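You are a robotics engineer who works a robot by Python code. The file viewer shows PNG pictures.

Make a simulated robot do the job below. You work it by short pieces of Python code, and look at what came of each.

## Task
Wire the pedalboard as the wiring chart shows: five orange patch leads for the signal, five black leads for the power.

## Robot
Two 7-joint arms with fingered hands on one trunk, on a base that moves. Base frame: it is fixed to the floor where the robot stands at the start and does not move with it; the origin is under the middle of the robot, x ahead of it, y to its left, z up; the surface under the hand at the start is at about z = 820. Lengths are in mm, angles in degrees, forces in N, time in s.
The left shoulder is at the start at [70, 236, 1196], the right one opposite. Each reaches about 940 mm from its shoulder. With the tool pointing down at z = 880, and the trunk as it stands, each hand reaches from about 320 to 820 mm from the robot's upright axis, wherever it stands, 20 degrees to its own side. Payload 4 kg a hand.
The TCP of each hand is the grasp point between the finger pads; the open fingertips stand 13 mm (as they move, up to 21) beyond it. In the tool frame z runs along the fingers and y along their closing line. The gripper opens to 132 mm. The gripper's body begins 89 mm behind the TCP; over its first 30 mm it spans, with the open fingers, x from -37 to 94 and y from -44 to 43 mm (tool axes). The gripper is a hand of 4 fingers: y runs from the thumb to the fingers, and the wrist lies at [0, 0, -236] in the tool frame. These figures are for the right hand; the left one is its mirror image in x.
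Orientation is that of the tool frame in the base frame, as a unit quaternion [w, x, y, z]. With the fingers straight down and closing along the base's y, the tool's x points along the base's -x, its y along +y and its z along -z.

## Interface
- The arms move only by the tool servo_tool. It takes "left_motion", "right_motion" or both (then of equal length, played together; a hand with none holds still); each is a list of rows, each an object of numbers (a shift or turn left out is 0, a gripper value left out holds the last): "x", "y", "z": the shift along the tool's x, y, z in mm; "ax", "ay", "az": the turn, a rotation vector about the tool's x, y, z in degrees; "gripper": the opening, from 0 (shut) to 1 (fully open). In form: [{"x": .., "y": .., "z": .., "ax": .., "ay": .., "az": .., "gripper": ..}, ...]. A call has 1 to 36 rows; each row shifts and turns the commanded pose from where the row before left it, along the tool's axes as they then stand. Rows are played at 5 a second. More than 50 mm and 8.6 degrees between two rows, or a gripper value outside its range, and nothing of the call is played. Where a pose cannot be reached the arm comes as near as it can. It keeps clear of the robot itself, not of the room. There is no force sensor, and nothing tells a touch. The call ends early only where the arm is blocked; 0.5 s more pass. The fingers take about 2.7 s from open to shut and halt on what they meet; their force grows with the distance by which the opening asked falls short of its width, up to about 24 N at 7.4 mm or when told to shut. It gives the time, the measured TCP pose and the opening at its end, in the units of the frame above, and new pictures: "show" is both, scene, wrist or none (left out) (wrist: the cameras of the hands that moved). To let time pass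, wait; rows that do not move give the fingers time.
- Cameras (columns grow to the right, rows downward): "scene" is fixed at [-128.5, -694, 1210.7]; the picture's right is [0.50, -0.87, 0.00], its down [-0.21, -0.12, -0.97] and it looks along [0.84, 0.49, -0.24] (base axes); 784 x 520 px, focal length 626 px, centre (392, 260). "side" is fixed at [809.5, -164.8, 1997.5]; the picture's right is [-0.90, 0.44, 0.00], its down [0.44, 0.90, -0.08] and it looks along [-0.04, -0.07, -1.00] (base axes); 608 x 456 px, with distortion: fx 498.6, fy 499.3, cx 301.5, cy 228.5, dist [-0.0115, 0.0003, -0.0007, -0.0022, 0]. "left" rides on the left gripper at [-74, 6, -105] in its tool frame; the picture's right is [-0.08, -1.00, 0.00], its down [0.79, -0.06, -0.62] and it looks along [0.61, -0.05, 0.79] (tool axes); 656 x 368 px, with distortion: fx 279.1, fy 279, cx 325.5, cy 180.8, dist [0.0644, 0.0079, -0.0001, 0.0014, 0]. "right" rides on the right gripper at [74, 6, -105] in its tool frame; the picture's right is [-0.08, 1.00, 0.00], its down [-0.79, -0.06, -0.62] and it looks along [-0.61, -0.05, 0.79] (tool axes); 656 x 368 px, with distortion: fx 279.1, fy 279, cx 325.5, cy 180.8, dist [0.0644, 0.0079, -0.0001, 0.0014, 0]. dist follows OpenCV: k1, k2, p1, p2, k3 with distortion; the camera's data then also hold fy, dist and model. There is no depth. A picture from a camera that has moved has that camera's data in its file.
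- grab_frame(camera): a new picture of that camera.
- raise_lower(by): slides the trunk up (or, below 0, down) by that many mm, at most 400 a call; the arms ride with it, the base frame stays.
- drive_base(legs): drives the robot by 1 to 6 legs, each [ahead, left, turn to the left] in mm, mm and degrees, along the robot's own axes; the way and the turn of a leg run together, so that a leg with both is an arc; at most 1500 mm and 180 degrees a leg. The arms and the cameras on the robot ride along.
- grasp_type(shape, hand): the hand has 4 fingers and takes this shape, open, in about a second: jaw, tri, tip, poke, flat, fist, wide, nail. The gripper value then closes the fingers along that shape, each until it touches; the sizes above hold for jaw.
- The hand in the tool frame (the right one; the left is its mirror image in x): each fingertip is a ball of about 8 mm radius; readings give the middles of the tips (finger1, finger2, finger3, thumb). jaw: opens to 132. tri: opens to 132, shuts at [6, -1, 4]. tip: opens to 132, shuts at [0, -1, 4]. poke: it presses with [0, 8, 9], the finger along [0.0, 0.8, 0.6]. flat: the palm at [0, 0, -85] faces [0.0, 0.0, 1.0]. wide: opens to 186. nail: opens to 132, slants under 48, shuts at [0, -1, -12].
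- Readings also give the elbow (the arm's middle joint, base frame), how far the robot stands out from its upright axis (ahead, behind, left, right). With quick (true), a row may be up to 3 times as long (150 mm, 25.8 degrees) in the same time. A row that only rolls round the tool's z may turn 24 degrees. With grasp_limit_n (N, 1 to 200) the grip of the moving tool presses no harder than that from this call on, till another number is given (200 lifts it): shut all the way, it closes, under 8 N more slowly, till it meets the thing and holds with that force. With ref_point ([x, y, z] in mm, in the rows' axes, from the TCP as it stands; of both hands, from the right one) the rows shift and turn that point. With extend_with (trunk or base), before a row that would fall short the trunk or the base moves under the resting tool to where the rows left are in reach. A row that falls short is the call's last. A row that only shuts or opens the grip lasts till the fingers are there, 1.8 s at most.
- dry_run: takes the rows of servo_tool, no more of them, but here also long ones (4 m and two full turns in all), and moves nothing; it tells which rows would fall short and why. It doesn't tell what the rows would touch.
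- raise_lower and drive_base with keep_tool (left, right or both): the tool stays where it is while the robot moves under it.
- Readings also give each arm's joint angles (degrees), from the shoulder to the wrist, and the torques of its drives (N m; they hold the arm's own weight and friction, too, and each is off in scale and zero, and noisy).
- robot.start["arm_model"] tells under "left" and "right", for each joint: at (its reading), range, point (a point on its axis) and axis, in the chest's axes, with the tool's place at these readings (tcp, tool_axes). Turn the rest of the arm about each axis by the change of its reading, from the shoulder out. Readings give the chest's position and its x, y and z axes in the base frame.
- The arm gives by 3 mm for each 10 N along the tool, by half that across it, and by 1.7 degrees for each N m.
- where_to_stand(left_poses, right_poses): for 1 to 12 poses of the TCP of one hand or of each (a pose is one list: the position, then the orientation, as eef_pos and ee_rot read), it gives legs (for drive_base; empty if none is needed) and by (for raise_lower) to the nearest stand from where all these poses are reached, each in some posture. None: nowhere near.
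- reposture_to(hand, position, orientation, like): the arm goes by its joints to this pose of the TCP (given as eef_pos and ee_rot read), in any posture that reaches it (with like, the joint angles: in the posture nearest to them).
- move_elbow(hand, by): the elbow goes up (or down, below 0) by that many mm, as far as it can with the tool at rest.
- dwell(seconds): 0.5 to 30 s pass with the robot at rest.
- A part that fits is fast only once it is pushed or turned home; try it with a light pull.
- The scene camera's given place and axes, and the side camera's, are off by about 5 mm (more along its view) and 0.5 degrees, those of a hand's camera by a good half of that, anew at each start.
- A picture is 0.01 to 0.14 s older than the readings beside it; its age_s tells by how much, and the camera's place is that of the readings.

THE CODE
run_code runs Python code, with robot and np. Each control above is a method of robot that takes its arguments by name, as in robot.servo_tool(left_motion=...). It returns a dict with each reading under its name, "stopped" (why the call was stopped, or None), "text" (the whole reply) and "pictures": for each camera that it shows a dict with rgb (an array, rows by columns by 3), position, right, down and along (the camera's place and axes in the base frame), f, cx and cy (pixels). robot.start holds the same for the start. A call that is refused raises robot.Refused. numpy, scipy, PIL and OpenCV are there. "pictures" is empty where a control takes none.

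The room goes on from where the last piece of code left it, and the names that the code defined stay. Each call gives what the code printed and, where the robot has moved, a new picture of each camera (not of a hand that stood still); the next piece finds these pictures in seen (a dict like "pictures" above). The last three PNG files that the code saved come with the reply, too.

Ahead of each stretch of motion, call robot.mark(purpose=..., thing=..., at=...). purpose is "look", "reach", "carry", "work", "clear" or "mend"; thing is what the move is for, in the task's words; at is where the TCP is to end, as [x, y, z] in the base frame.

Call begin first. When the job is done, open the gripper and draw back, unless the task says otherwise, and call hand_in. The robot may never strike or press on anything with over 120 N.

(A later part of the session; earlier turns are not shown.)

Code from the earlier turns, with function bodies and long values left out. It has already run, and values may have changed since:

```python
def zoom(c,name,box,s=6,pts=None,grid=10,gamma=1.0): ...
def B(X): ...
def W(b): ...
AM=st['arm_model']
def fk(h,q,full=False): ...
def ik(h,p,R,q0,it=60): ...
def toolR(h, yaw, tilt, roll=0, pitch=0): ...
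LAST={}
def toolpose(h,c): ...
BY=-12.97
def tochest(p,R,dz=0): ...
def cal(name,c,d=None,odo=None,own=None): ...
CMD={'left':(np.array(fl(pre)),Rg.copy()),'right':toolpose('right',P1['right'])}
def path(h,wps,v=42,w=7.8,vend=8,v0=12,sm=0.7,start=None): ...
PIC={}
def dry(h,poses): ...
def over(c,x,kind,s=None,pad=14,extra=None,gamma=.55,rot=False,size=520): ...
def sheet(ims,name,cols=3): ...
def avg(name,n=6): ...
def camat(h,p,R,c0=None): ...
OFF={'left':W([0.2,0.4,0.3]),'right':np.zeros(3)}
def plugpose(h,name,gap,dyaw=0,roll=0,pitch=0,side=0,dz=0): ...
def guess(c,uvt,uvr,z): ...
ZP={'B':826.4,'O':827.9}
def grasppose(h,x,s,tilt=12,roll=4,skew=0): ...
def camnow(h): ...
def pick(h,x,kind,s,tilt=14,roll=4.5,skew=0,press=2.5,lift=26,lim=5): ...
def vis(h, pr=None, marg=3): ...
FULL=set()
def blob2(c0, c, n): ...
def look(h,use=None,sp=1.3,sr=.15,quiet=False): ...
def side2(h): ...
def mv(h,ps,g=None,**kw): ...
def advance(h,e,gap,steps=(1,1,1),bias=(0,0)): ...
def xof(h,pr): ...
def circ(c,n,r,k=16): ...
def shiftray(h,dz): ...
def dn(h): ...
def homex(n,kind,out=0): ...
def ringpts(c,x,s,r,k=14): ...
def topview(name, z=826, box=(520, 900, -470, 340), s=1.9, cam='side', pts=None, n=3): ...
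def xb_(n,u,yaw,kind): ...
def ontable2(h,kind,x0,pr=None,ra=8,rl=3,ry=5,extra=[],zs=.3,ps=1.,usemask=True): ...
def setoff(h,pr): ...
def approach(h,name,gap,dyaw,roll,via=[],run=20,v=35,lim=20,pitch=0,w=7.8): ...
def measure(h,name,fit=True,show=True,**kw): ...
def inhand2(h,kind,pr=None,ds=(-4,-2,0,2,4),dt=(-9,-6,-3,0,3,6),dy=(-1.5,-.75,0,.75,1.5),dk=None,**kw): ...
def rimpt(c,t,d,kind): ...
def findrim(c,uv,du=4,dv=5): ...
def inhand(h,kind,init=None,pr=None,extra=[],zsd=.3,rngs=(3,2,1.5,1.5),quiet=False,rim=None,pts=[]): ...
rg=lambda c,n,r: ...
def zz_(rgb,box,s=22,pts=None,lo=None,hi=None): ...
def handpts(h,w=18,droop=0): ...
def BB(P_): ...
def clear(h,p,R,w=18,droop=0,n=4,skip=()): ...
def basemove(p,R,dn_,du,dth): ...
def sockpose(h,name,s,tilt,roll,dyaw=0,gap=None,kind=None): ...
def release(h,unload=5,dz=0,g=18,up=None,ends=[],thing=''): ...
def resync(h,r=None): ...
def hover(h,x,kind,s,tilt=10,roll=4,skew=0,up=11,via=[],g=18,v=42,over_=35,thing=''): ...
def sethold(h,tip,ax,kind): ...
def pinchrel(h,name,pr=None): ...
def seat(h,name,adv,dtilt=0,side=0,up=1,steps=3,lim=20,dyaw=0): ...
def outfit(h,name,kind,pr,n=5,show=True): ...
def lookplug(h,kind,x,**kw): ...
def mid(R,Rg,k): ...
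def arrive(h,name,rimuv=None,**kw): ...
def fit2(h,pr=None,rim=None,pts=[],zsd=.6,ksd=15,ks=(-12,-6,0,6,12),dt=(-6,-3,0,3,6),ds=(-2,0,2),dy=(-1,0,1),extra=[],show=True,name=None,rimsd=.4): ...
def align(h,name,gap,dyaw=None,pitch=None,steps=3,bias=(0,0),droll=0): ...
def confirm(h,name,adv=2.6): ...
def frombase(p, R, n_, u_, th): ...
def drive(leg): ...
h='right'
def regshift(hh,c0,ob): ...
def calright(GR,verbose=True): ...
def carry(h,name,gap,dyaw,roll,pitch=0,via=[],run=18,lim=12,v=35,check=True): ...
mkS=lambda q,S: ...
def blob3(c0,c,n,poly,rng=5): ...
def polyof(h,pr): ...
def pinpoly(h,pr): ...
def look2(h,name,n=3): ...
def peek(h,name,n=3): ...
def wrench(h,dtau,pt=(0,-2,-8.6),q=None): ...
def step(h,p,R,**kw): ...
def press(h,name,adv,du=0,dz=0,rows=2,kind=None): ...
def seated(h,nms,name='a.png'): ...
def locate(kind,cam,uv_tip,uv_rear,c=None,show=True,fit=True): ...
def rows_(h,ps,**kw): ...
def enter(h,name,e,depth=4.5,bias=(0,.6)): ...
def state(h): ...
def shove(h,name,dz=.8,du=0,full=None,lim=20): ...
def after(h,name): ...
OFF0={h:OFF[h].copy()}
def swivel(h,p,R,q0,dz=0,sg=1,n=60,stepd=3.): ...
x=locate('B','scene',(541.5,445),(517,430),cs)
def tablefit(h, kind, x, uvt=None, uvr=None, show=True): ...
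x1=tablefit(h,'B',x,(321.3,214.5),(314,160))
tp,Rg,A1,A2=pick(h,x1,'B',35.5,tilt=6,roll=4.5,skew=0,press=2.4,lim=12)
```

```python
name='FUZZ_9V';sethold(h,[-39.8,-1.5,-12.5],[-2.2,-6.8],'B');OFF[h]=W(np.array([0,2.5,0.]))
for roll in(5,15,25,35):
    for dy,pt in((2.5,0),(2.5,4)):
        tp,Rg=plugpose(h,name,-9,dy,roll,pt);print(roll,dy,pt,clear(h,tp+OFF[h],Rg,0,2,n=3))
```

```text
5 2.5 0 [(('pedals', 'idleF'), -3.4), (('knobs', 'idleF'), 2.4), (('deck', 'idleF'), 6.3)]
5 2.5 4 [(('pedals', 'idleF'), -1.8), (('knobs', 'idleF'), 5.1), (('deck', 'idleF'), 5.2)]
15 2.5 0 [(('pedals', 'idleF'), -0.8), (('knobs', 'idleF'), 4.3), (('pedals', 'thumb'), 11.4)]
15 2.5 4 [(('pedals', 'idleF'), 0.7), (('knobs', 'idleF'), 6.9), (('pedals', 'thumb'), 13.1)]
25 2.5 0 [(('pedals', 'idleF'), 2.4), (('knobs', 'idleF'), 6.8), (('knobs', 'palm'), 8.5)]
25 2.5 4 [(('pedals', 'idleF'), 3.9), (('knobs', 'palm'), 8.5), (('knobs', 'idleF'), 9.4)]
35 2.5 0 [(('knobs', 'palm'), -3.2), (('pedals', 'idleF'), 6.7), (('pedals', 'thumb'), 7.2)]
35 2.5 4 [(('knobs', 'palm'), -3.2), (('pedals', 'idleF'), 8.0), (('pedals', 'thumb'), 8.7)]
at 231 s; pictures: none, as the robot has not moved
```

```python
robot.mark(purpose='carry',thing='black power lead to FUZZ 9V',at=plugpose(h,name,14,2,25,3)[0].tolist())
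b=B(CMD[h][0])
r=carry(h,name,14,2,25,3,via=[(b[0]-3,b[1]+3,b[2]+28,0),(640,-290,925,.3),(745,-160,930,.85)])
if r: pr,x=arrive(h,name)
```

```text
clearance at home [(('pedals', 'idleF'), 5.1), (('knobs', 'palm'), 8.5), (('knobs', 'idleF'), 9.5), (('pedals', 'thumb'), 11.3)]
right rows 19 B [ 830.  -129.7  912.8] err [ 1.84 -0.77 -1.7 ] [ 0.12  0.3  -0.28] w 0.0 tips [0.2, 7.6, -11.0] [0.0, -10.6, -12.9] q [  37.  -12.   19.   62.   14. -105. -114.] t 235.5
 reg d [ 0.58 -0.28  0.74] [ 0.13 -0.01 -0.18] res [('TUNER_IN', 0.1), ('FUZZ_IN', 0.1), ('FUZZ_9V', 0.1)]
 rim [325.2 194.2] [321.  195.9] 6
 gap,side,up [13.43 -0.42  0.74] yaw 1.8 pitch 3.0
at 236 s; pictures: scene, right, side, a.png
```

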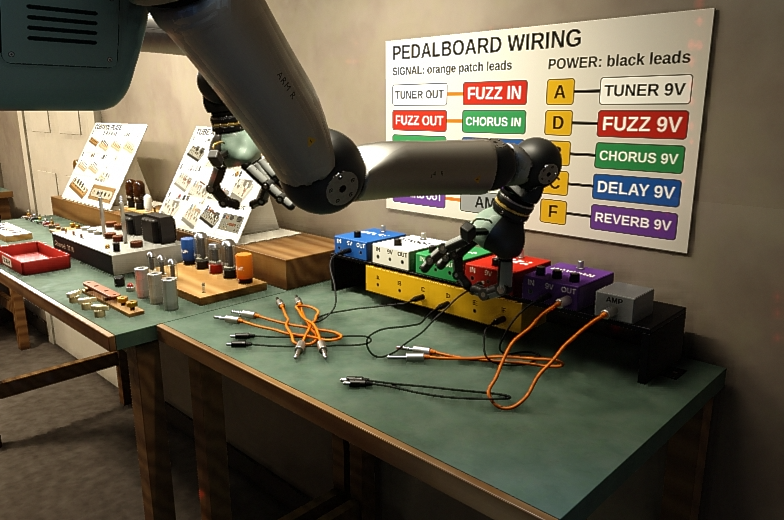

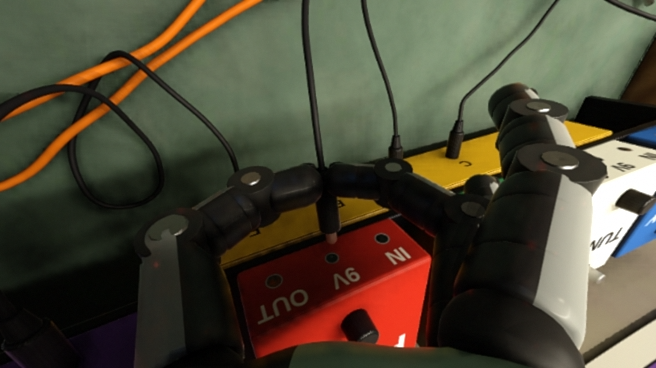

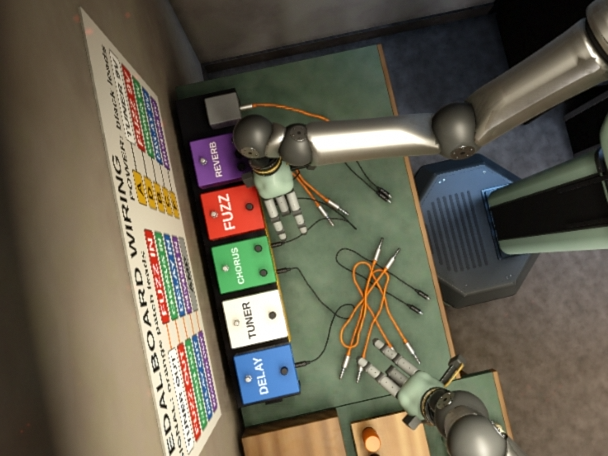

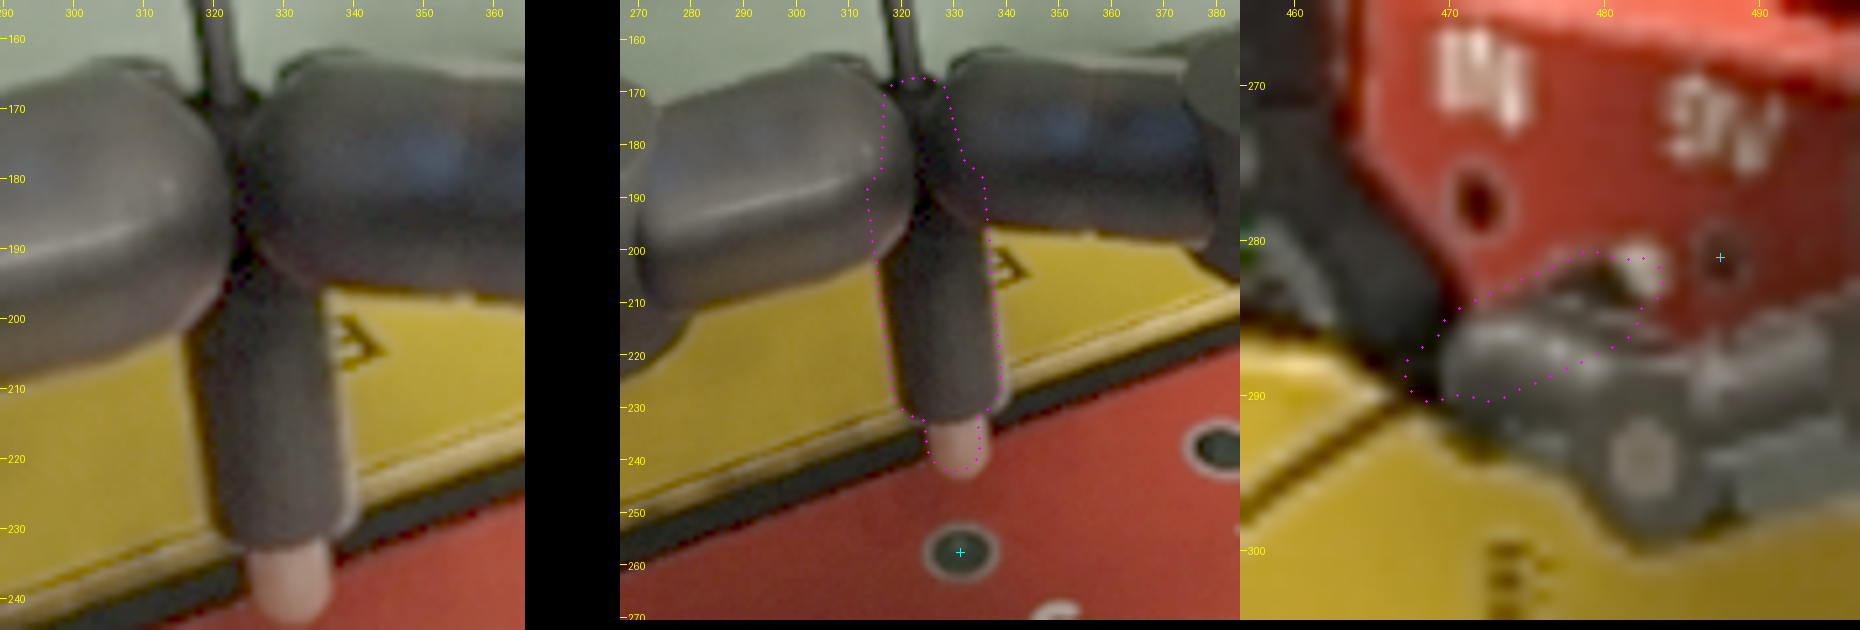

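```python
x=fit2(h,rim=(325,194),ks=(0,1),dt=(-2,-1,0),ds=(-1,0,1),dy=(0,),zsd=.4,name=name)
ps,cl=align(h,name,3.5,2,3,4)
```

```text
fit tip [ 869.  -130.9  924.3] yaw 2.2 pitch 5.2 [] sd [0.4 0.2 0.4 0.5 0.6] [(96, 0.19)]
 in hand: tip [-39.   -0.8 -14.1] s 39.6 axis [-2.8 -7.4] tilt -9.6 skew 2.9 priors [ 0.1 -0.8  0.2  0.1]
 gap,side,up [14.05 -0.49  2.52] yaw 2.9 pitch 5.2
 clearance at home [(('pedals', 'idleF'), -0.1), (('knobs', 'idleF'), 4.8), (('knobs', 'palm'), 6.6), (('pedals', 'thumb'), 10.4)]
at 236 s; pictures: a.png
```

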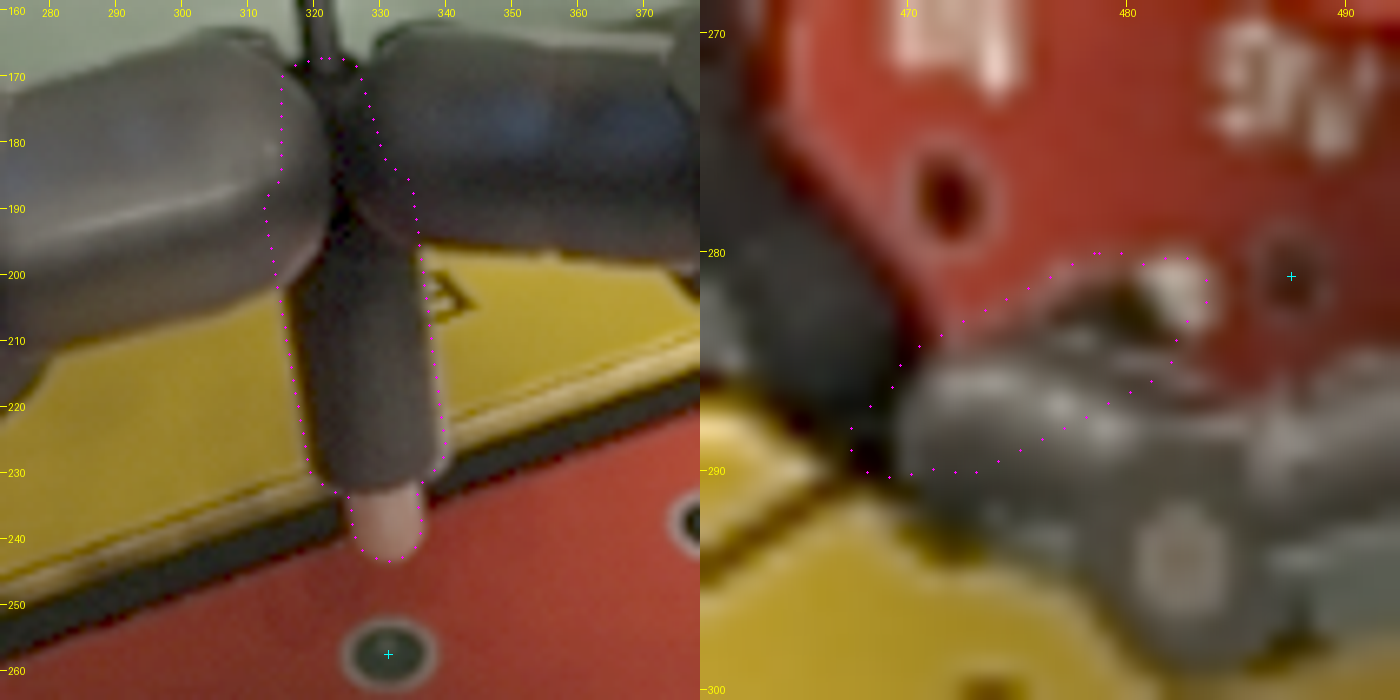

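```python
for dyaw,pitch,dr in [(2,3,0),(2,0,0),(2,3,3),(2,3,-3),(0,3,0),(4,3,0),(2,0,3),(2,1,2)]:
    print(dyaw,pitch,dr,end='');ps,cl=align(h,name,3.5,dyaw,pitch,4,droll=dr)
```

```text
2 3 0 clearance at home [(('pedals', 'idleF'), -0.1), (('knobs', 'idleF'), 4.8), (('knobs', 'palm'), 6.6), (('pedals', 'thumb'), 10.4)]
2 0 0 clearance at home [(('pedals', 'idleF'), -1.0), (('knobs', 'idleF'), 3.0), (('knobs', 'palm'), 6.4), (('pedals', 'thumb'), 9.3)]
2 3 3 clearance at home [(('pedals', 'idleF'), 0.9), (('knobs', 'palm'), 3.3), (('knobs', 'idleF'), 5.6), (('pedals', 'thumb'), 9.5)]
2 3 -3 clearance at home [(('pedals', 'idleF'), -1.0), (('knobs', 'idleF'), 3.9), (('knobs', 'palm'), 9.8), (('pedals', 'thumb'), 11.3)]
0 3 0 clearance at home [(('pedals', 'idleF'), -2.3), (('knobs', 'idleF'), 2.8), (('knobs', 'palm'), 6.6), (('pedals', 'thumb'), 12.5)]
4 3 0 clearance at home [(('pedals', 'idleF'), 2.2), (('knobs', 'palm'), 6.6), (('knobs', 'idleF'), 6.8), (('pedals', 'thumb'), 8.3)]
2 0 3 clearance at home [(('pedals', 'idleF'), -0.2), (('knobs', 'palm'), 3.0), (('knobs', 'idleF'), 3.7), (('pedals', 'thumb'), 8.3)]
2 1 2 clearance at home [(('pedals', 'idleF'), -0.3), (('knobs', 'idleF'), 4.1), (('knobs', 'palm'), 4.3), (('pedals', 'thumb'), 9.0)]
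at 236 s; pictures: none, as the robot has not moved
```

```python
ps,cl=align(h,name,3.5,3.5,4,4)
robot.mark(purpose='carry',thing='black power lead to FUZZ 9V',at=ps[-1][0].tolist())
r=mv(h,ps)
pr,x,e=peek(h,name)
```

```text
clearance at home [(('pedals', 'idleF'), 2.0), (('knobs', 'palm'), 6.7), (('knobs', 'idleF'), 6.9), (('pedals', 'thumb'), 9.2)]
right rows 4 B [ 839.7 -129.9  912.5] err [ 1.2  -0.88 -0.35] [-0.06 -0.04 -0.41] w 0.0 tips [0.2, 7.6, -11.0] [0.0, -10.6, -12.9] q [  40.  -11.   20.   56.   14. -104. -114.] t 236.6
 reg d [-0.9  -0.77  0.39] [-0.08 -0.   -0.34] res [('TUNER_IN', 0.8), ('TUNER_9V', 0.2), ('FUZZ_IN', 0.5), ('FUZZ_OUT', 0.2)]
 target (array([-0.2,  0.2]), 0.13963979472713317, 37, 0.94)
 reg d [-0.91 -0.67  0.37] [-0.08 -0.01 -0.35] res [('TUNER_IN', 0.8), ('TUNER_9V', 0.2), ('FUZZ_IN', 0.3), ('FUZZ_OUT', 0.4), ('FUZZ_9V', 0.1), ('FUZZ_9V', 0.1), ('FUZZ_9V', 0.1)]
 gap,side,up [ 4.41 -0.76  0.39] yaw 3.3 pitch 4.0 pinch [43.9 -3.1 -2.4] [29.69, -1.3, -3.04, 5.84, -0.25, -0.18, 0.05]
at 237 s; pictures: scene, right, side, a.png
```

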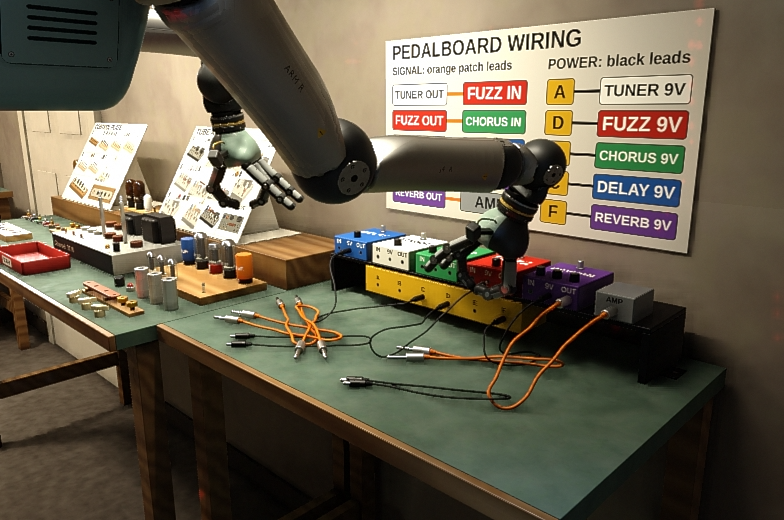

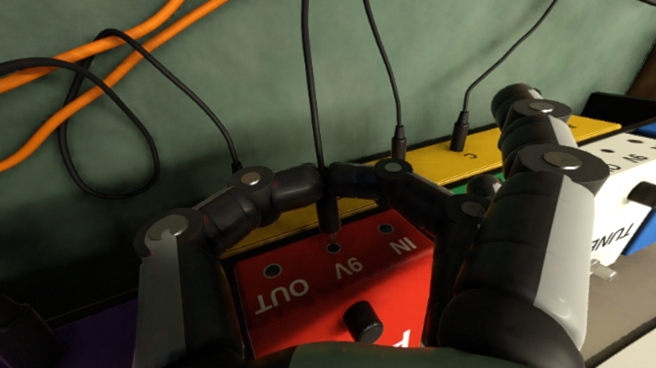

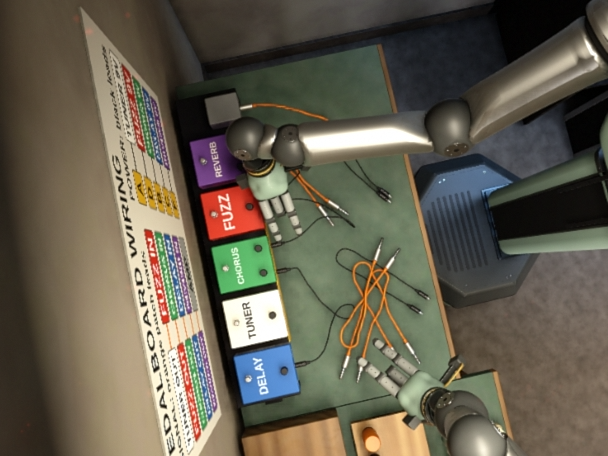

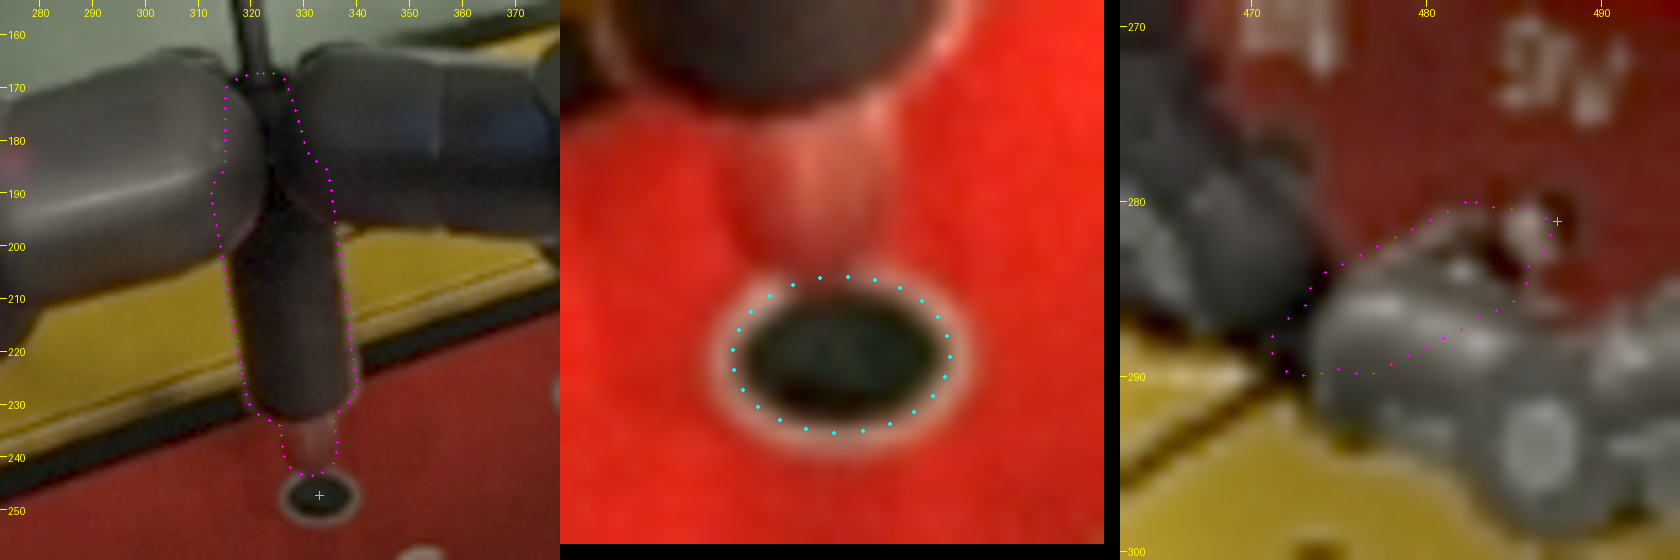

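```python
OFF0[h]=OFF[h].copy();d=enter(h,name,e,depth=4,bias=(0,.3))
PIC[h]=avg(h,3);c=camnow(h);zoom(c,None,[290,170,375,270],7,gamma=.5).save('a.png')
```

```text
depth 3.4 lag 0.6 lat [-0.  -1.5] F [4.1 0.2 2.1] 237.7
at 238 s; pictures: scene, right, side, a.png
```

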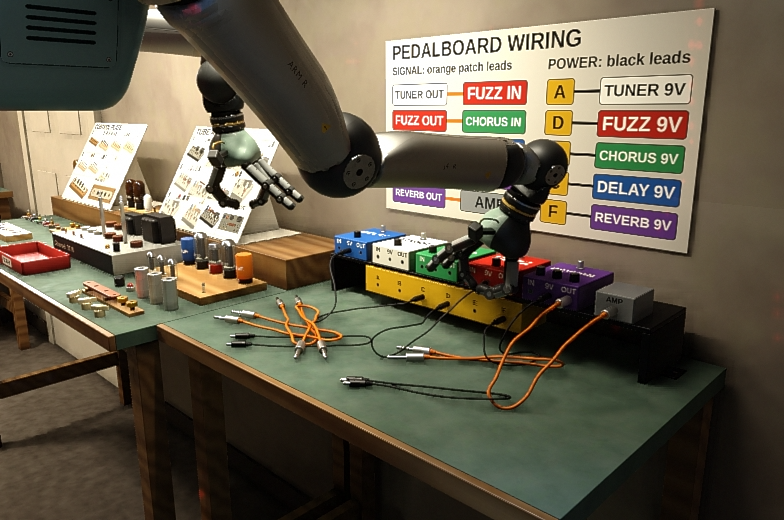

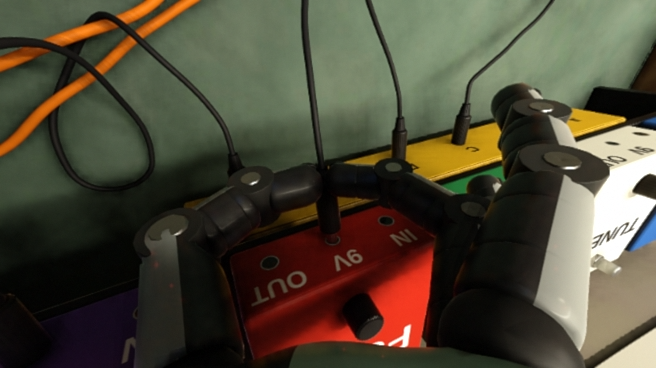

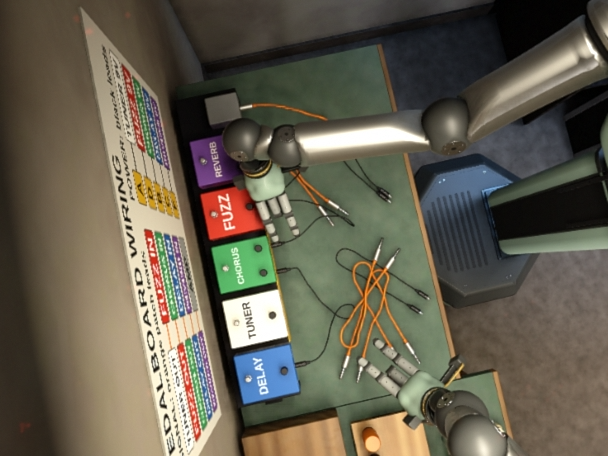

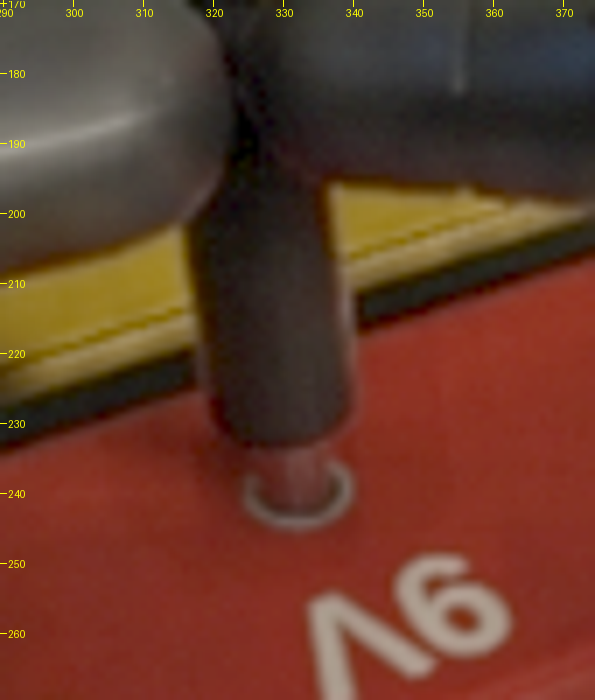

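```python
ok=shove(h,name,dz=3.8,du=2);print(ok)
pr=after(h,name)
```

```text
depth 3.4 lag 0.6 lat [-0.  -1.5] F [4.1 0.2 2.1] 237.7
  depth 7.2 lag 5.8 lat [1.1 0.4] F [13.5  1.8  2.9] 238.6
  depth 9.4 lag 7.1 lat [1.1 0.8] F [17.7  3.6  2.4] 239.2
  depth 9.5 lag 9.5 lat [0.7 1. ] F [21.6  1.7  4.7] 239.8
  at the stop
True
 reg d [-0.65  1.09  0.93] [ 0.01 -0.01 -0.15] res [('TUNER_9V', 0.1), ('TUNER_OUT', 0.7), ('CHORUS_9V', 0.5), ('CHORUS_OUT', 0.1), ('FUZZ_OUT', 0.1)]
 pinch [30.7 -1.1 -0.4]
at 240 s; pictures: scene, right, side, a.png
```

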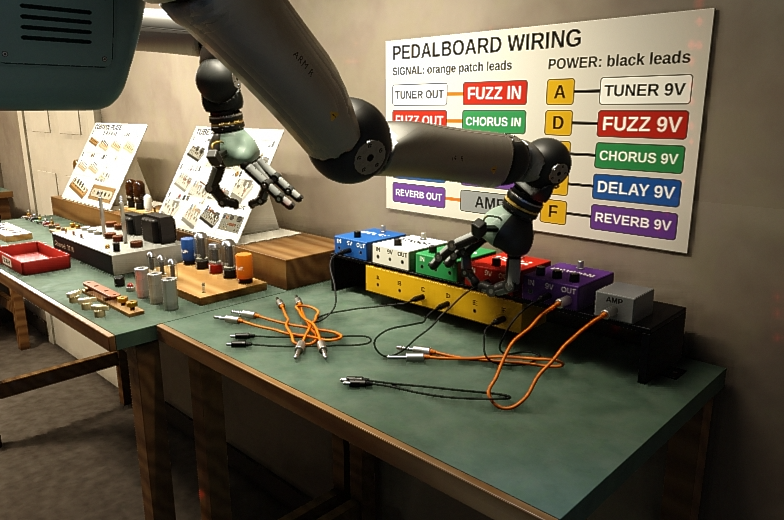

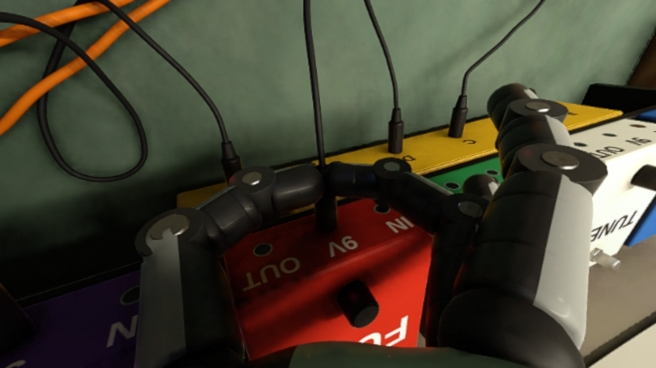

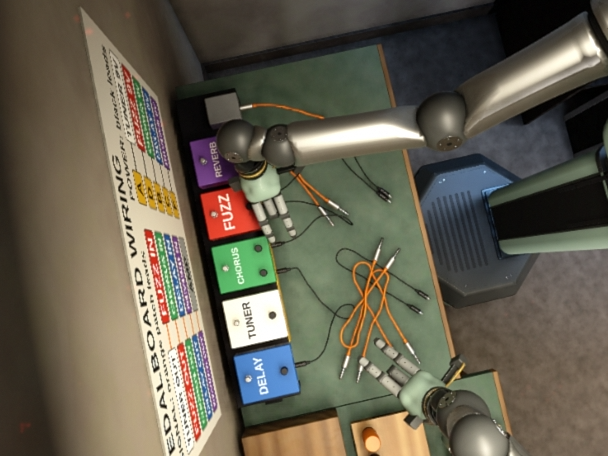

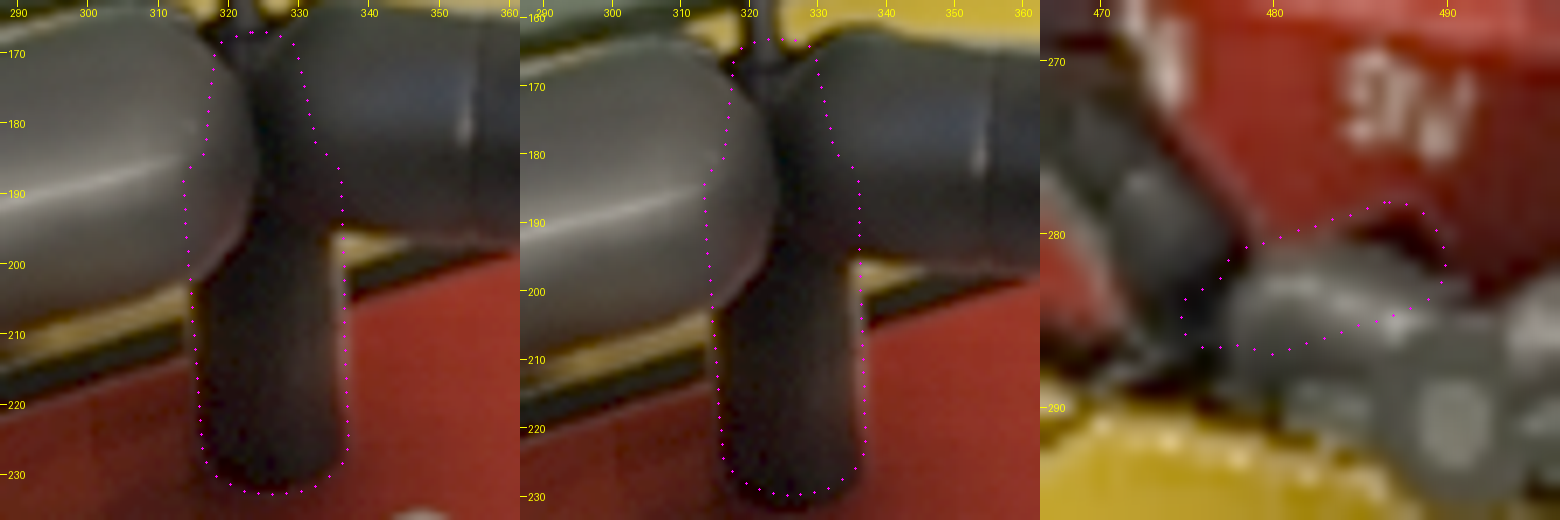

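```python
FULL.add(name)
cs=cal('scene',avg('scene',6))
sheet([zoom(cs,None,[440,320,580,420],7,gamma=.7),zoom(cs,None,[325,365,385,395],14,gamma=.7)],'a.png',1)
topview('t.png');None
```

```text
at 240 s; pictures: a.png, t.png
```

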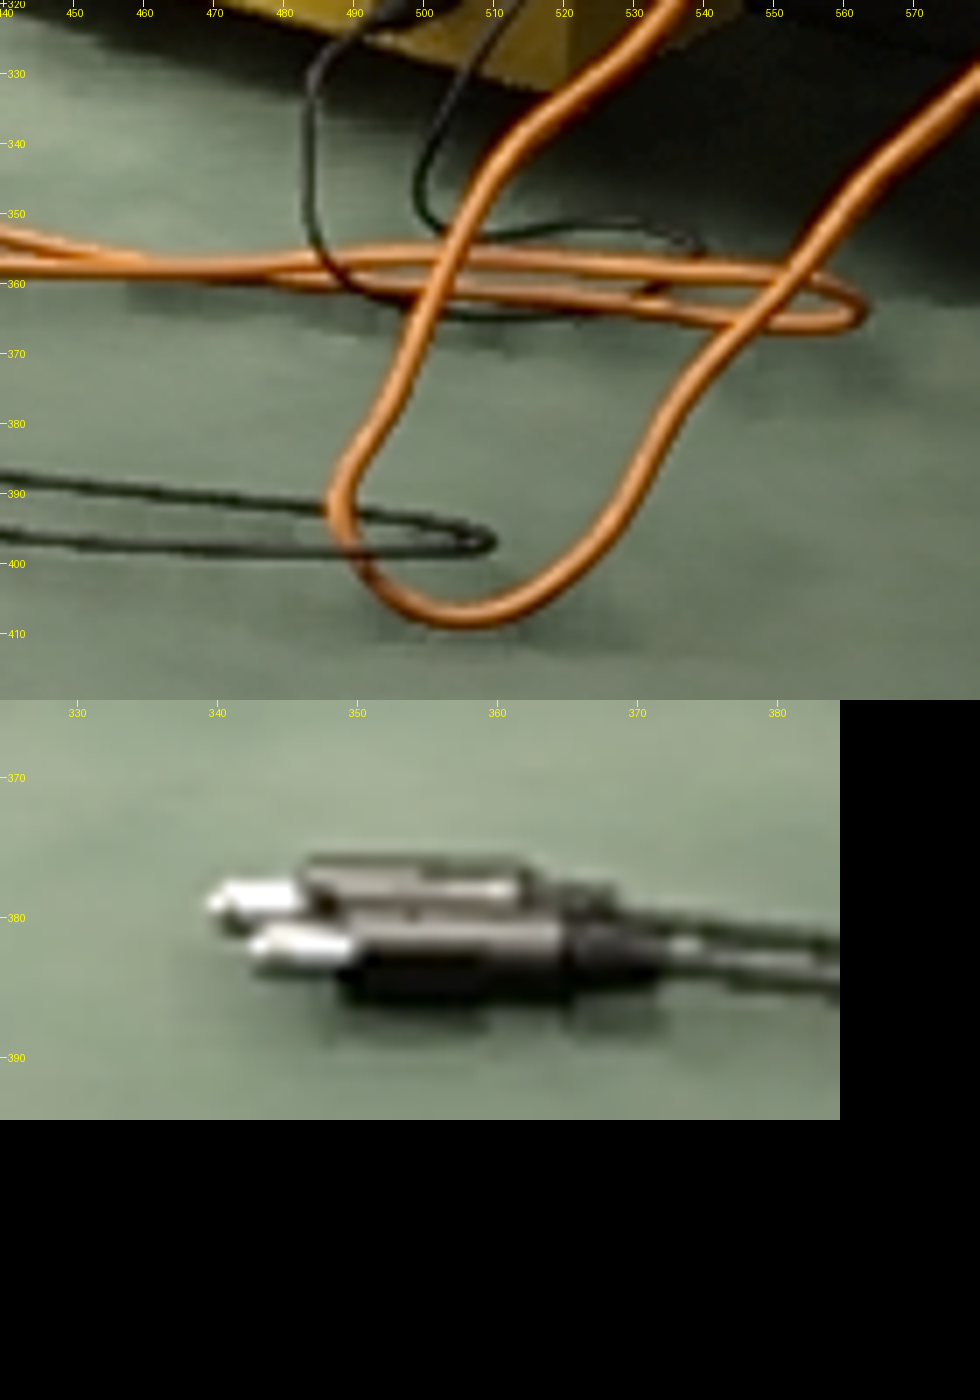

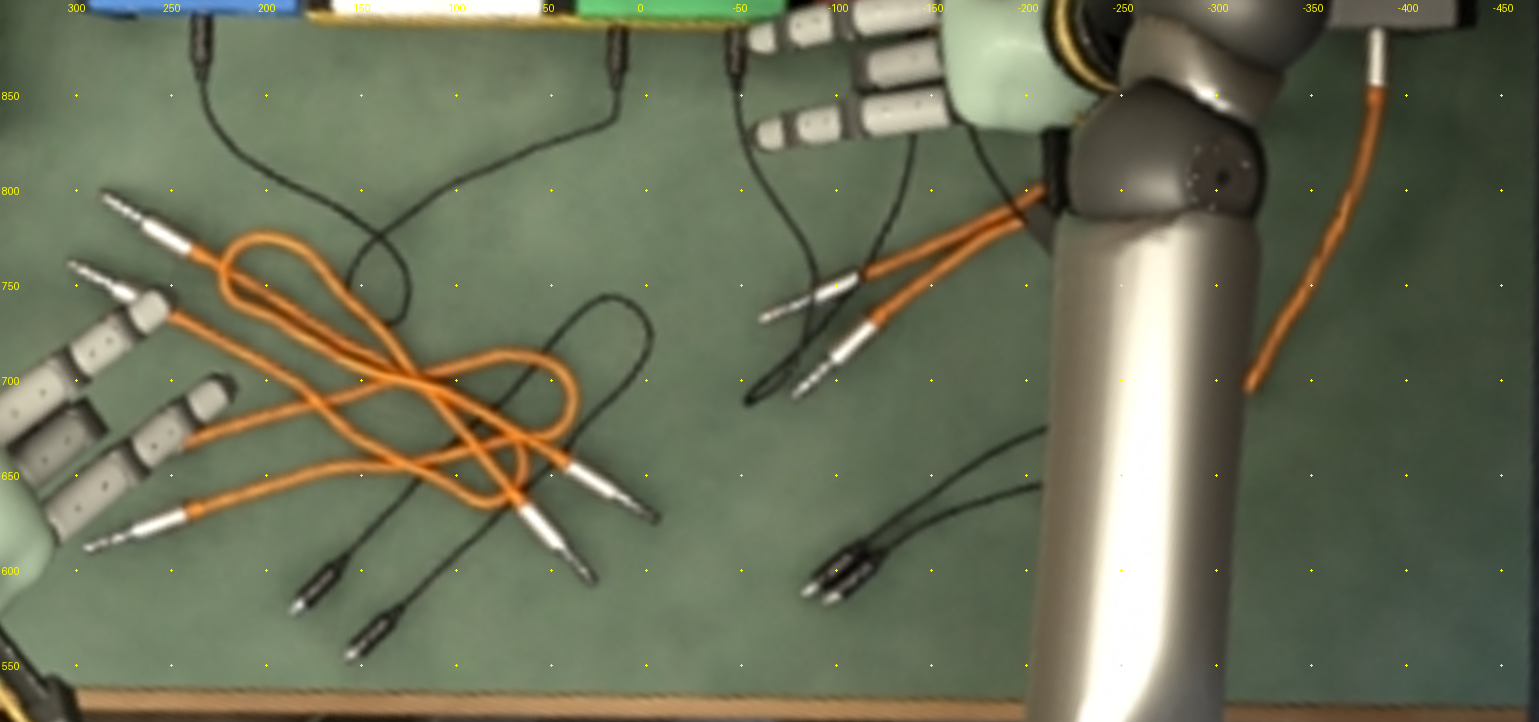

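```python
def sols(h,p,R,dz=0,N=14,seed=0):
    pc,Rc=tochest(p,R,dz);rg_=np.array(AM[h]['range']);rs=np.random.RandomState(seed);out=[]
    seeds=[LAST[h+'_joint angles'],[30,35,-55,95,-35,-60,0],[60,20,-95,70,-55,15,-80],[80,22,-125,90,-75,-25,140],[78,5,-136,71,-74,14,-156],[66,18,-100,60,-55,10,30],[30,-10,10,62,10,-100,-110],[30,-10,10,62,10,-100,110]]
    for s in seeds:
        q,e,a,mg=ik(h,pc,Rc,s,70)
        if e<2 and a<1 and not any(np.abs(q-o[0]).max()<15 for o in out): out.append((q,mg))
    return [(q.round().astype(int).tolist(),round(m)) for q,m in out]
x1=xb_(587,-85,135,'B')
for hh in('left','right'):
    tp,Rg=grasppose(hh,x1,36,7,5);print(hh,'B3',sols(hh,tp,Rg))
    for u in(60,200):
        for yw in (135,90,45):
            print(hh,'pull',u,yw,sols(hh,W([620,u,900]),toolR(hh,BY+yw,7,5)))
    for nm,tl,rl,dy in(('B',11,4,3.5),('CHORUS_9V',0,24,3),('A',11,4,3.5),('TUNER_9V',0,24,3)):
        p,R=sockpose(hh,nm,36,tl,rl,dy*(1 if hh=='right' else -1));print(hh,nm,sols(hh,p,R),clear(hh,p,R,0,1,n=3))
    tp,Rg=grasppose(hh,xb_(578,186,136,'B'),36,7,5);print(hh,'B5',sols(hh,tp,Rg))
```

```text
left B3 [([19, -17, -46, 63, -15, -96, 109], 6), ([19, -17, -53, 63, 15, -96, 85], 6)]
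left pull 60 135 [([11, 3, -42, 101, 12, -114, 76], 1), ([87, 4, -121, 95, -67, -4, -134], 17)]
left pull 60 90 [([7, 5, -40, 106, -1, -109, 41], 6), ([93, 0, -130, 101, -58, -8, -170], 2), ([13, 9, -51, 105, 22, -110, 28], 5)]
left pull 60 45 [([77, 15, -110, 104, -72, -26, 135], 12), ([1, 3, -33, 110, -11, -103, -1], 12), ([8, 10, -48, 109, 25, -104, -21], 11)]
left pull 200 135 [([1, 10, -23, 111, 7, -113, 62], 2), ([87, 27, -122, 107, -67, -12, -145], 17)]
left pull 200 90 [([75, 34, -107, 111, -76, -27, 168], 4), ([-4, 9, -18, 116, -5, -107, 24], 8), ([1, 18, -32, 115, 25, -108, 10], 7)]
left pull 200 45 [([73, 40, -106, 115, -69, -31, 117], 15), ([-9, 3, -10, 119, -9, -101, -25], 14), ([-5, 14, -25, 118, 27, -102, -43], 13)]
left B [([65, 6, -85, 43, -61, -19, 26], 23), ([48, 3, -38, 44, -58, -57, -8], 26), ([59, 6, -68, 42, -63, -32, 15], 21), ([31, -8, -13, 58, -12, -79, -66], 15)] [(('supply', 'idleF'), 1.2), (('pedals', 'palm'), 1.8), (('deck', 'idleF'), 2.9)]
left CHORUS_9V [([77, -5, -113, 29, -52, 31, 41], 18), ([54, -10, 0, 25, -55, -68, -32], 13), ([44, -18, 12, 42, -30, -84, -60], 5)] [(('pedals', 'idleF'), 3.8), (('knobs', 'idleF'), 7.7), (('pedals', 'thumb'), 11.1)]
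left A [([66, 15, -87, 50, -60, -17, 25], 24), ([46, 10, -37, 49, -63, -54, -7], 21), ([29, -5, -7, 63, -12, -81, -74], 18)] [(('supply', 'idleF'), 1.2), (('pedals', 'palm'), 1.8), (('deck', 'idleF'), 2.9)]
left TUNER_9V [([75, 12, -100, 39, -60, 22, 27], 24), ([61, 4, -23, 19, -76, -42, -14], 8), ([39, -15, 21, 55, -13, -95, -87], 8), ([80, -12, 130, 29, 71, 9, 152], 11)] [(('pedals', 'idleF'), 3.8), (('knobs', 'idleF'), 7.7), (('pedals', 'thumb'), 11.1)]
left B5 [([-1, -3, -8, 97, -53, -104, 107], 11), ([0, 10, -31, 100, 12, -101, 66], 14), ([74, 20, -120, 95, -64, -18, -147], 20), ([3, 13, -39, 99, 33, -102, 53], 13)]
right B3 [([6, -16, 14, 88, -65, -110, -172], 0), ([66, 27, -105, 87, -66, -12, -76], 18), ([2, 0, -19, 94, 21, -104, 133], 11), ([5, 4, -27, 91, 44, -106, 118], 9)]
right pull 60 135 [([80, 3, -111, 84, -67, 1, -54], 17), ([17, -5, -47, 88, 43, -115, 141], 0)]
right pull 60 90 [([3, -17, -19, 96, -20, -108, -139], 6), ([76, 9, -107, 90, -65, -7, -10], 19), ([19, -2, -53, 90, 65, -115, 170], 0)]
right pull 60 45 [([2, -8, -32, 102, 5, -102, -108], 13), ([74, 12, -105, 96, -64, -17, 36], 20)]
right pull 200 135 [([74, -22, -108, 51, -72, 5, -60], 1)]
right pull 200 90 [([72, -14, -103, 64, -69, -5, -13], 9)]
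right pull 200 45 [([12, -18, -43, 82, 2, -96, -91], 5), ([70, -11, -100, 71, -69, -17, 34], 12)]
right B [([42, -14, -25, 39, -18, -70, -46], 9), ([50, -12, -36, 30, -39, -61, -22], 11), ([72, -20, -133, 20, -48, 20, 56], 3)] [(('pedals', 'palm'), 1.8), (('supply', 'idleF'), 2.2), (('deck', 'idleF'), 2.9)]
right CHORUS_9V [([39, -18, 17, 53, -14, -92, -81], 5), ([57, -1, -12, 22, -71, -54, -18], 13), ([74, 6, -98, 35, -61, 20, 29], 23), ([80, -15, 133, 28, 67, 11, 155], 8)] [(('pedals', 'idleF'), 3.8), (('knobs', 'idleF'), 7.7), (('pedals', 'thumb'), 11.1)]
right A [] [(('pedals', 'palm'), 1.8), (('DELAY_9V', 'idleF'), 2.3), (('deck', 'idleF'), 2.9)]
right TUNER_9V [([50, -17, 5, 29, -35, -74, -48], 6), ([78, -12, -127, 25, -40, 40, 57], 11)] [(('pedals', 'idleF'), 3.8), (('knobs', 'idleF'), 7.7), (('pedals', 'thumb'), 11.1)]
right B5 [([30, -20, -32, 46, -73, -82, -117], 3), ([60, -16, -99, 46, -73, -12, -74], 7)]
at 240 s; pictures: none, as the robot has not moved
```

```python
r=release(h,8.5,-1.5,18,ends=[(W([745,-190,1030]),toolR(h,BY+15,5,8))],thing='black power lead in FUZZ 9V')
def jpath(h,q0,q1,n=9):
    C=LAST['chest'] if 'chest' in LAST else None
    p0,R0=tochest(np.zeros(3),np.eye(3),0)  # base origin in chest axes
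    for k in np.linspace(0,1,n):
        P_,R_,pts,axs=fk(h,np.array(q0)*(1-k)+np.array(q1)*k,True);f=lambda v:B(R0.T@(v-p0)).round()
        print('  tcp',f(P_),'wrist',f(pts[5]),'elbow',f(pts[3]))
pp,Rp=W([690,-320,1050]),toolR('right',BY+45,0,0)
print(sols('right',pp,Rp))
pc,Rc=tochest(pp,Rp,0);q1=ik('right',pc,Rc,[70,55,-95,110,-70,-15,10],80)[0];print(q1.round());jpath('right',LAST['right_joint angles'],q1)
```

```text
clock: 243.2
left_eef_pos: [736.2, 125.7, 1021.2]
left_ee_rot: [0.023, 0.984, 0.157, 0.084]
left_gripper_width: 18.4
left_shape: nail
left_fingertips: [[-23.4, 101.3, -10.9], [-0.1, 17.0, -11.4], [23.2, 101.9, -10.9], [0.0, -18.9, -12.2]]
left_joint angles: [79.2, 55.4, -87.8, 117.3, -83.0, -17.9, 92.0]
left_joint torques: [17.44, 1.06, 10.47, 2.76, 0.11, -0.76, -0.15]
left_elbow: [600.0, 402.3, 1355.0]
right_eef_pos: [745.4, -333.8, 969.3]
right_ee_rot: [-0.012, 0.055, 0.983, 0.174]
right_gripper_width: 18.8
right_shape: nail
right_fingertips: [[22.9, 99.7, -9.5], [0.3, 16.6, -10.5], [-23.1, 102.3, -11.8], [0.7, -19.4, -13.5]]
right_joint angles: [31.5, -12.4, 18.9, 79.9, -3.4, -115.5, -102.8]
right_joint torques: [27.48, -1.64, -3.38, 6.4, -0.15, -0.11, -0.01]
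right_elbow: [427.2, -255.5, 1118.2]
right hand out of reach, approached as far as the arm can: row 4 (row 4: joint 6 at its end (1 is at the shoulder); short by 20.0 mm and 3.0 degrees)
right joints allow a turn about the tool's z of: [280.0, -70.0]
trunk travel left (down, up): [-873.0, 67.0]
robot x, y, heading: [201.0, -26.9, -13.2]
stands out: [666.0, 288.0, 574.0, 308.0]
chest position: [207.6, -22.8, 1393.1]
chest axes: [[0.9732, -0.2299, -0.0038], [0.2299, 0.9732, -0.001], [0.004, 0.0001, 1.0]]
right rows 7 B [ 799.7 -157.4  969.1] err [ 54.65  32.56 -60.9 ] [10.42  9.41 -7.01] w 18.8 tips [0.3, 16.6, -10.5] [0.7, -19.4, -13.5] q [  32.  -12.   19.   80.   -3. -116. -103.] t 243.2
[([104, 58, -114, 107, -76, 3, 2], 8)]
[ 104.   58. -115.  107.  -76.    3.    2.]
  tcp [ 798. -156.  971.] wrist [ 817. -235. 1193.] elbow [ 476. -147. 1118.]
  tcp [ 929. -179. 1106.] wrist [ 835. -185. 1323.] elbow [ 521. -192. 1151.]
  tcp [ 999. -143. 1252.] wrist [ 819. -127. 1404.] elbow [ 555. -236. 1192.]
  tcp [1011.  -72. 1342.] wrist [ 793.  -82. 1432.] elbow [ 577. -281. 1239.]
  tcp [ 989.  -13. 1345.] wrist [ 772.  -67. 1420.] elbow [ 584. -326. 1288.]
  tcp [ 954.  -13. 1276.] wrist [ 760.  -90. 1386.] elbow [ 576. -370. 1336.]
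  tcp [ 902.  -86. 1179.] wrist [ 750. -149. 1347.] elbow [ 555. -414. 1378.]
  tcp [ 817. -205. 1096.] wrist [ 729. -231. 1314.] elbow [ 520. -455. 1411.]
  tcp [ 690. -320. 1050.] wrist [ 690. -320. 1286.] elbow [ 475. -491. 1432.]
at 243 s; pictures: scene, right, side
```

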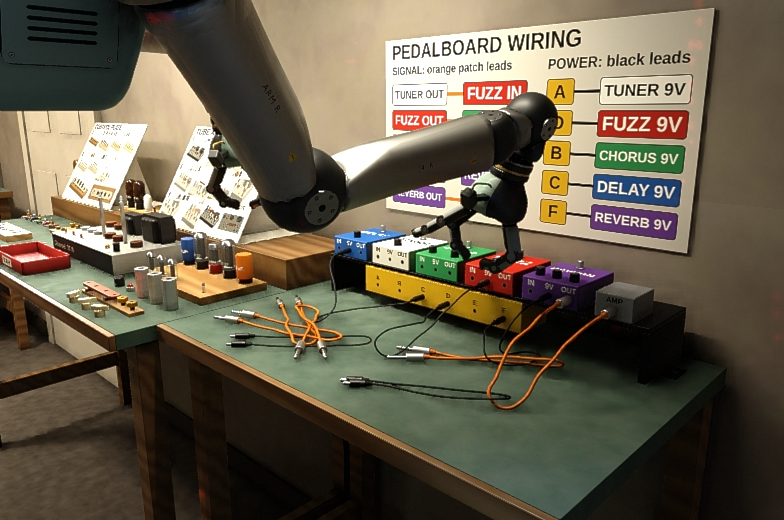

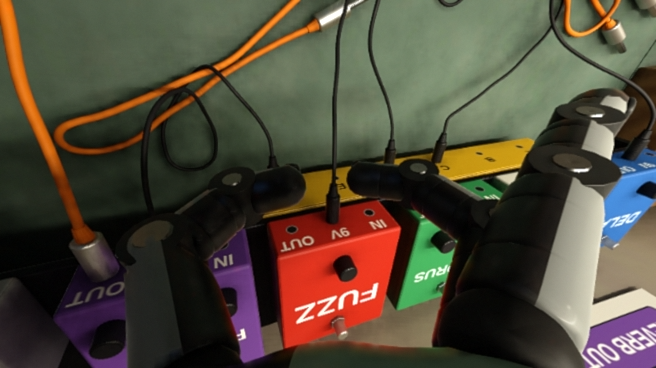

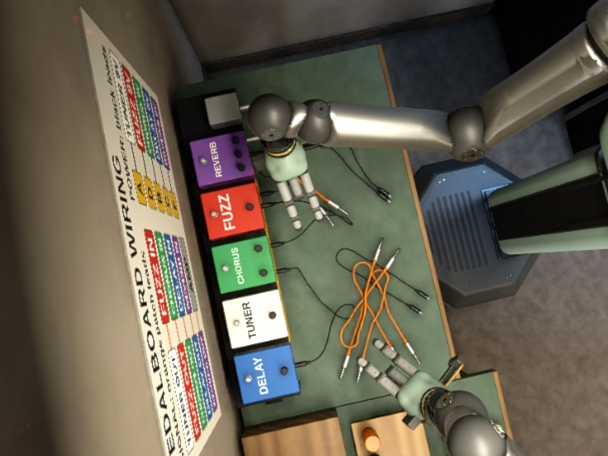

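```python
resync('right');h='right'
pt,Rt=W([690,-250,1075]),toolR(h,BY+15,42,5)
ps=path(h,[(pt,Rt)],vend=14);r=dry(h,ps)
print(sols(h,pt,Rt))
for o in swivel(h,pt,Rt,LAST['right_joint angles'],n=75)[::6]: print(o[0].round(),round(o[2]))
```

```text
dry 8 right hand would fall short: row 2, 3, 7 (row 2: the arm would meet the robot's body; short by 14.0 mm and 4.0 degrees; another posture of the arm reaches the last pose; with extend_with the robot looks for a place from which the rows are in reach)
right fingertips at the last pose, as now bent (base frame): [[589.0, -295.0, 1073.0], [607.0, -378.0, 1083.0], [621.0, -295.0, 1107.0], [607.0, -414.0, 1081.0]]
[([2, -11, 13, 136, 51, -106, -165], 7), ([14, 80, -28, 136, -42, -31, 17], 8), ([42, 84, -60, 136, -37, -31, 18], 8), ([65, 85, -84, 136, -35, -30, 18], 8)]
[  17.  -39.   44.  137.    0. -104. -153.] -16
[  11.  -33.   34.  136.   13. -104. -156.] -10
[   7.  -26.   26.  136.   26. -105. -160.] -3
[   4.  -18.   18.  136.   40. -105. -163.] 5
[   2.  -10.   11.  136.   54. -106. -166.] 6
[   1.   -0.    5.  135.   67. -108. -169.] 3
[   2.    9.   -2.  134.   81. -110. -171.] 1
[   3.   19.   -9.  134.   94. -112. -172.] -10
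[   6.   29.  -17.  133.  106. -115. -172.] -22
[  10.   38.  -26.  132.  117. -118. -172.] -33
[  16.   46.  -37.  131.  127. -120. -171.] -43
[  24.   52.  -49.  131.  135. -122. -169.] -51
[  34.   56.  -62.  131.  142. -124. -167.] -58
at 243 s; pictures: scene, side
```

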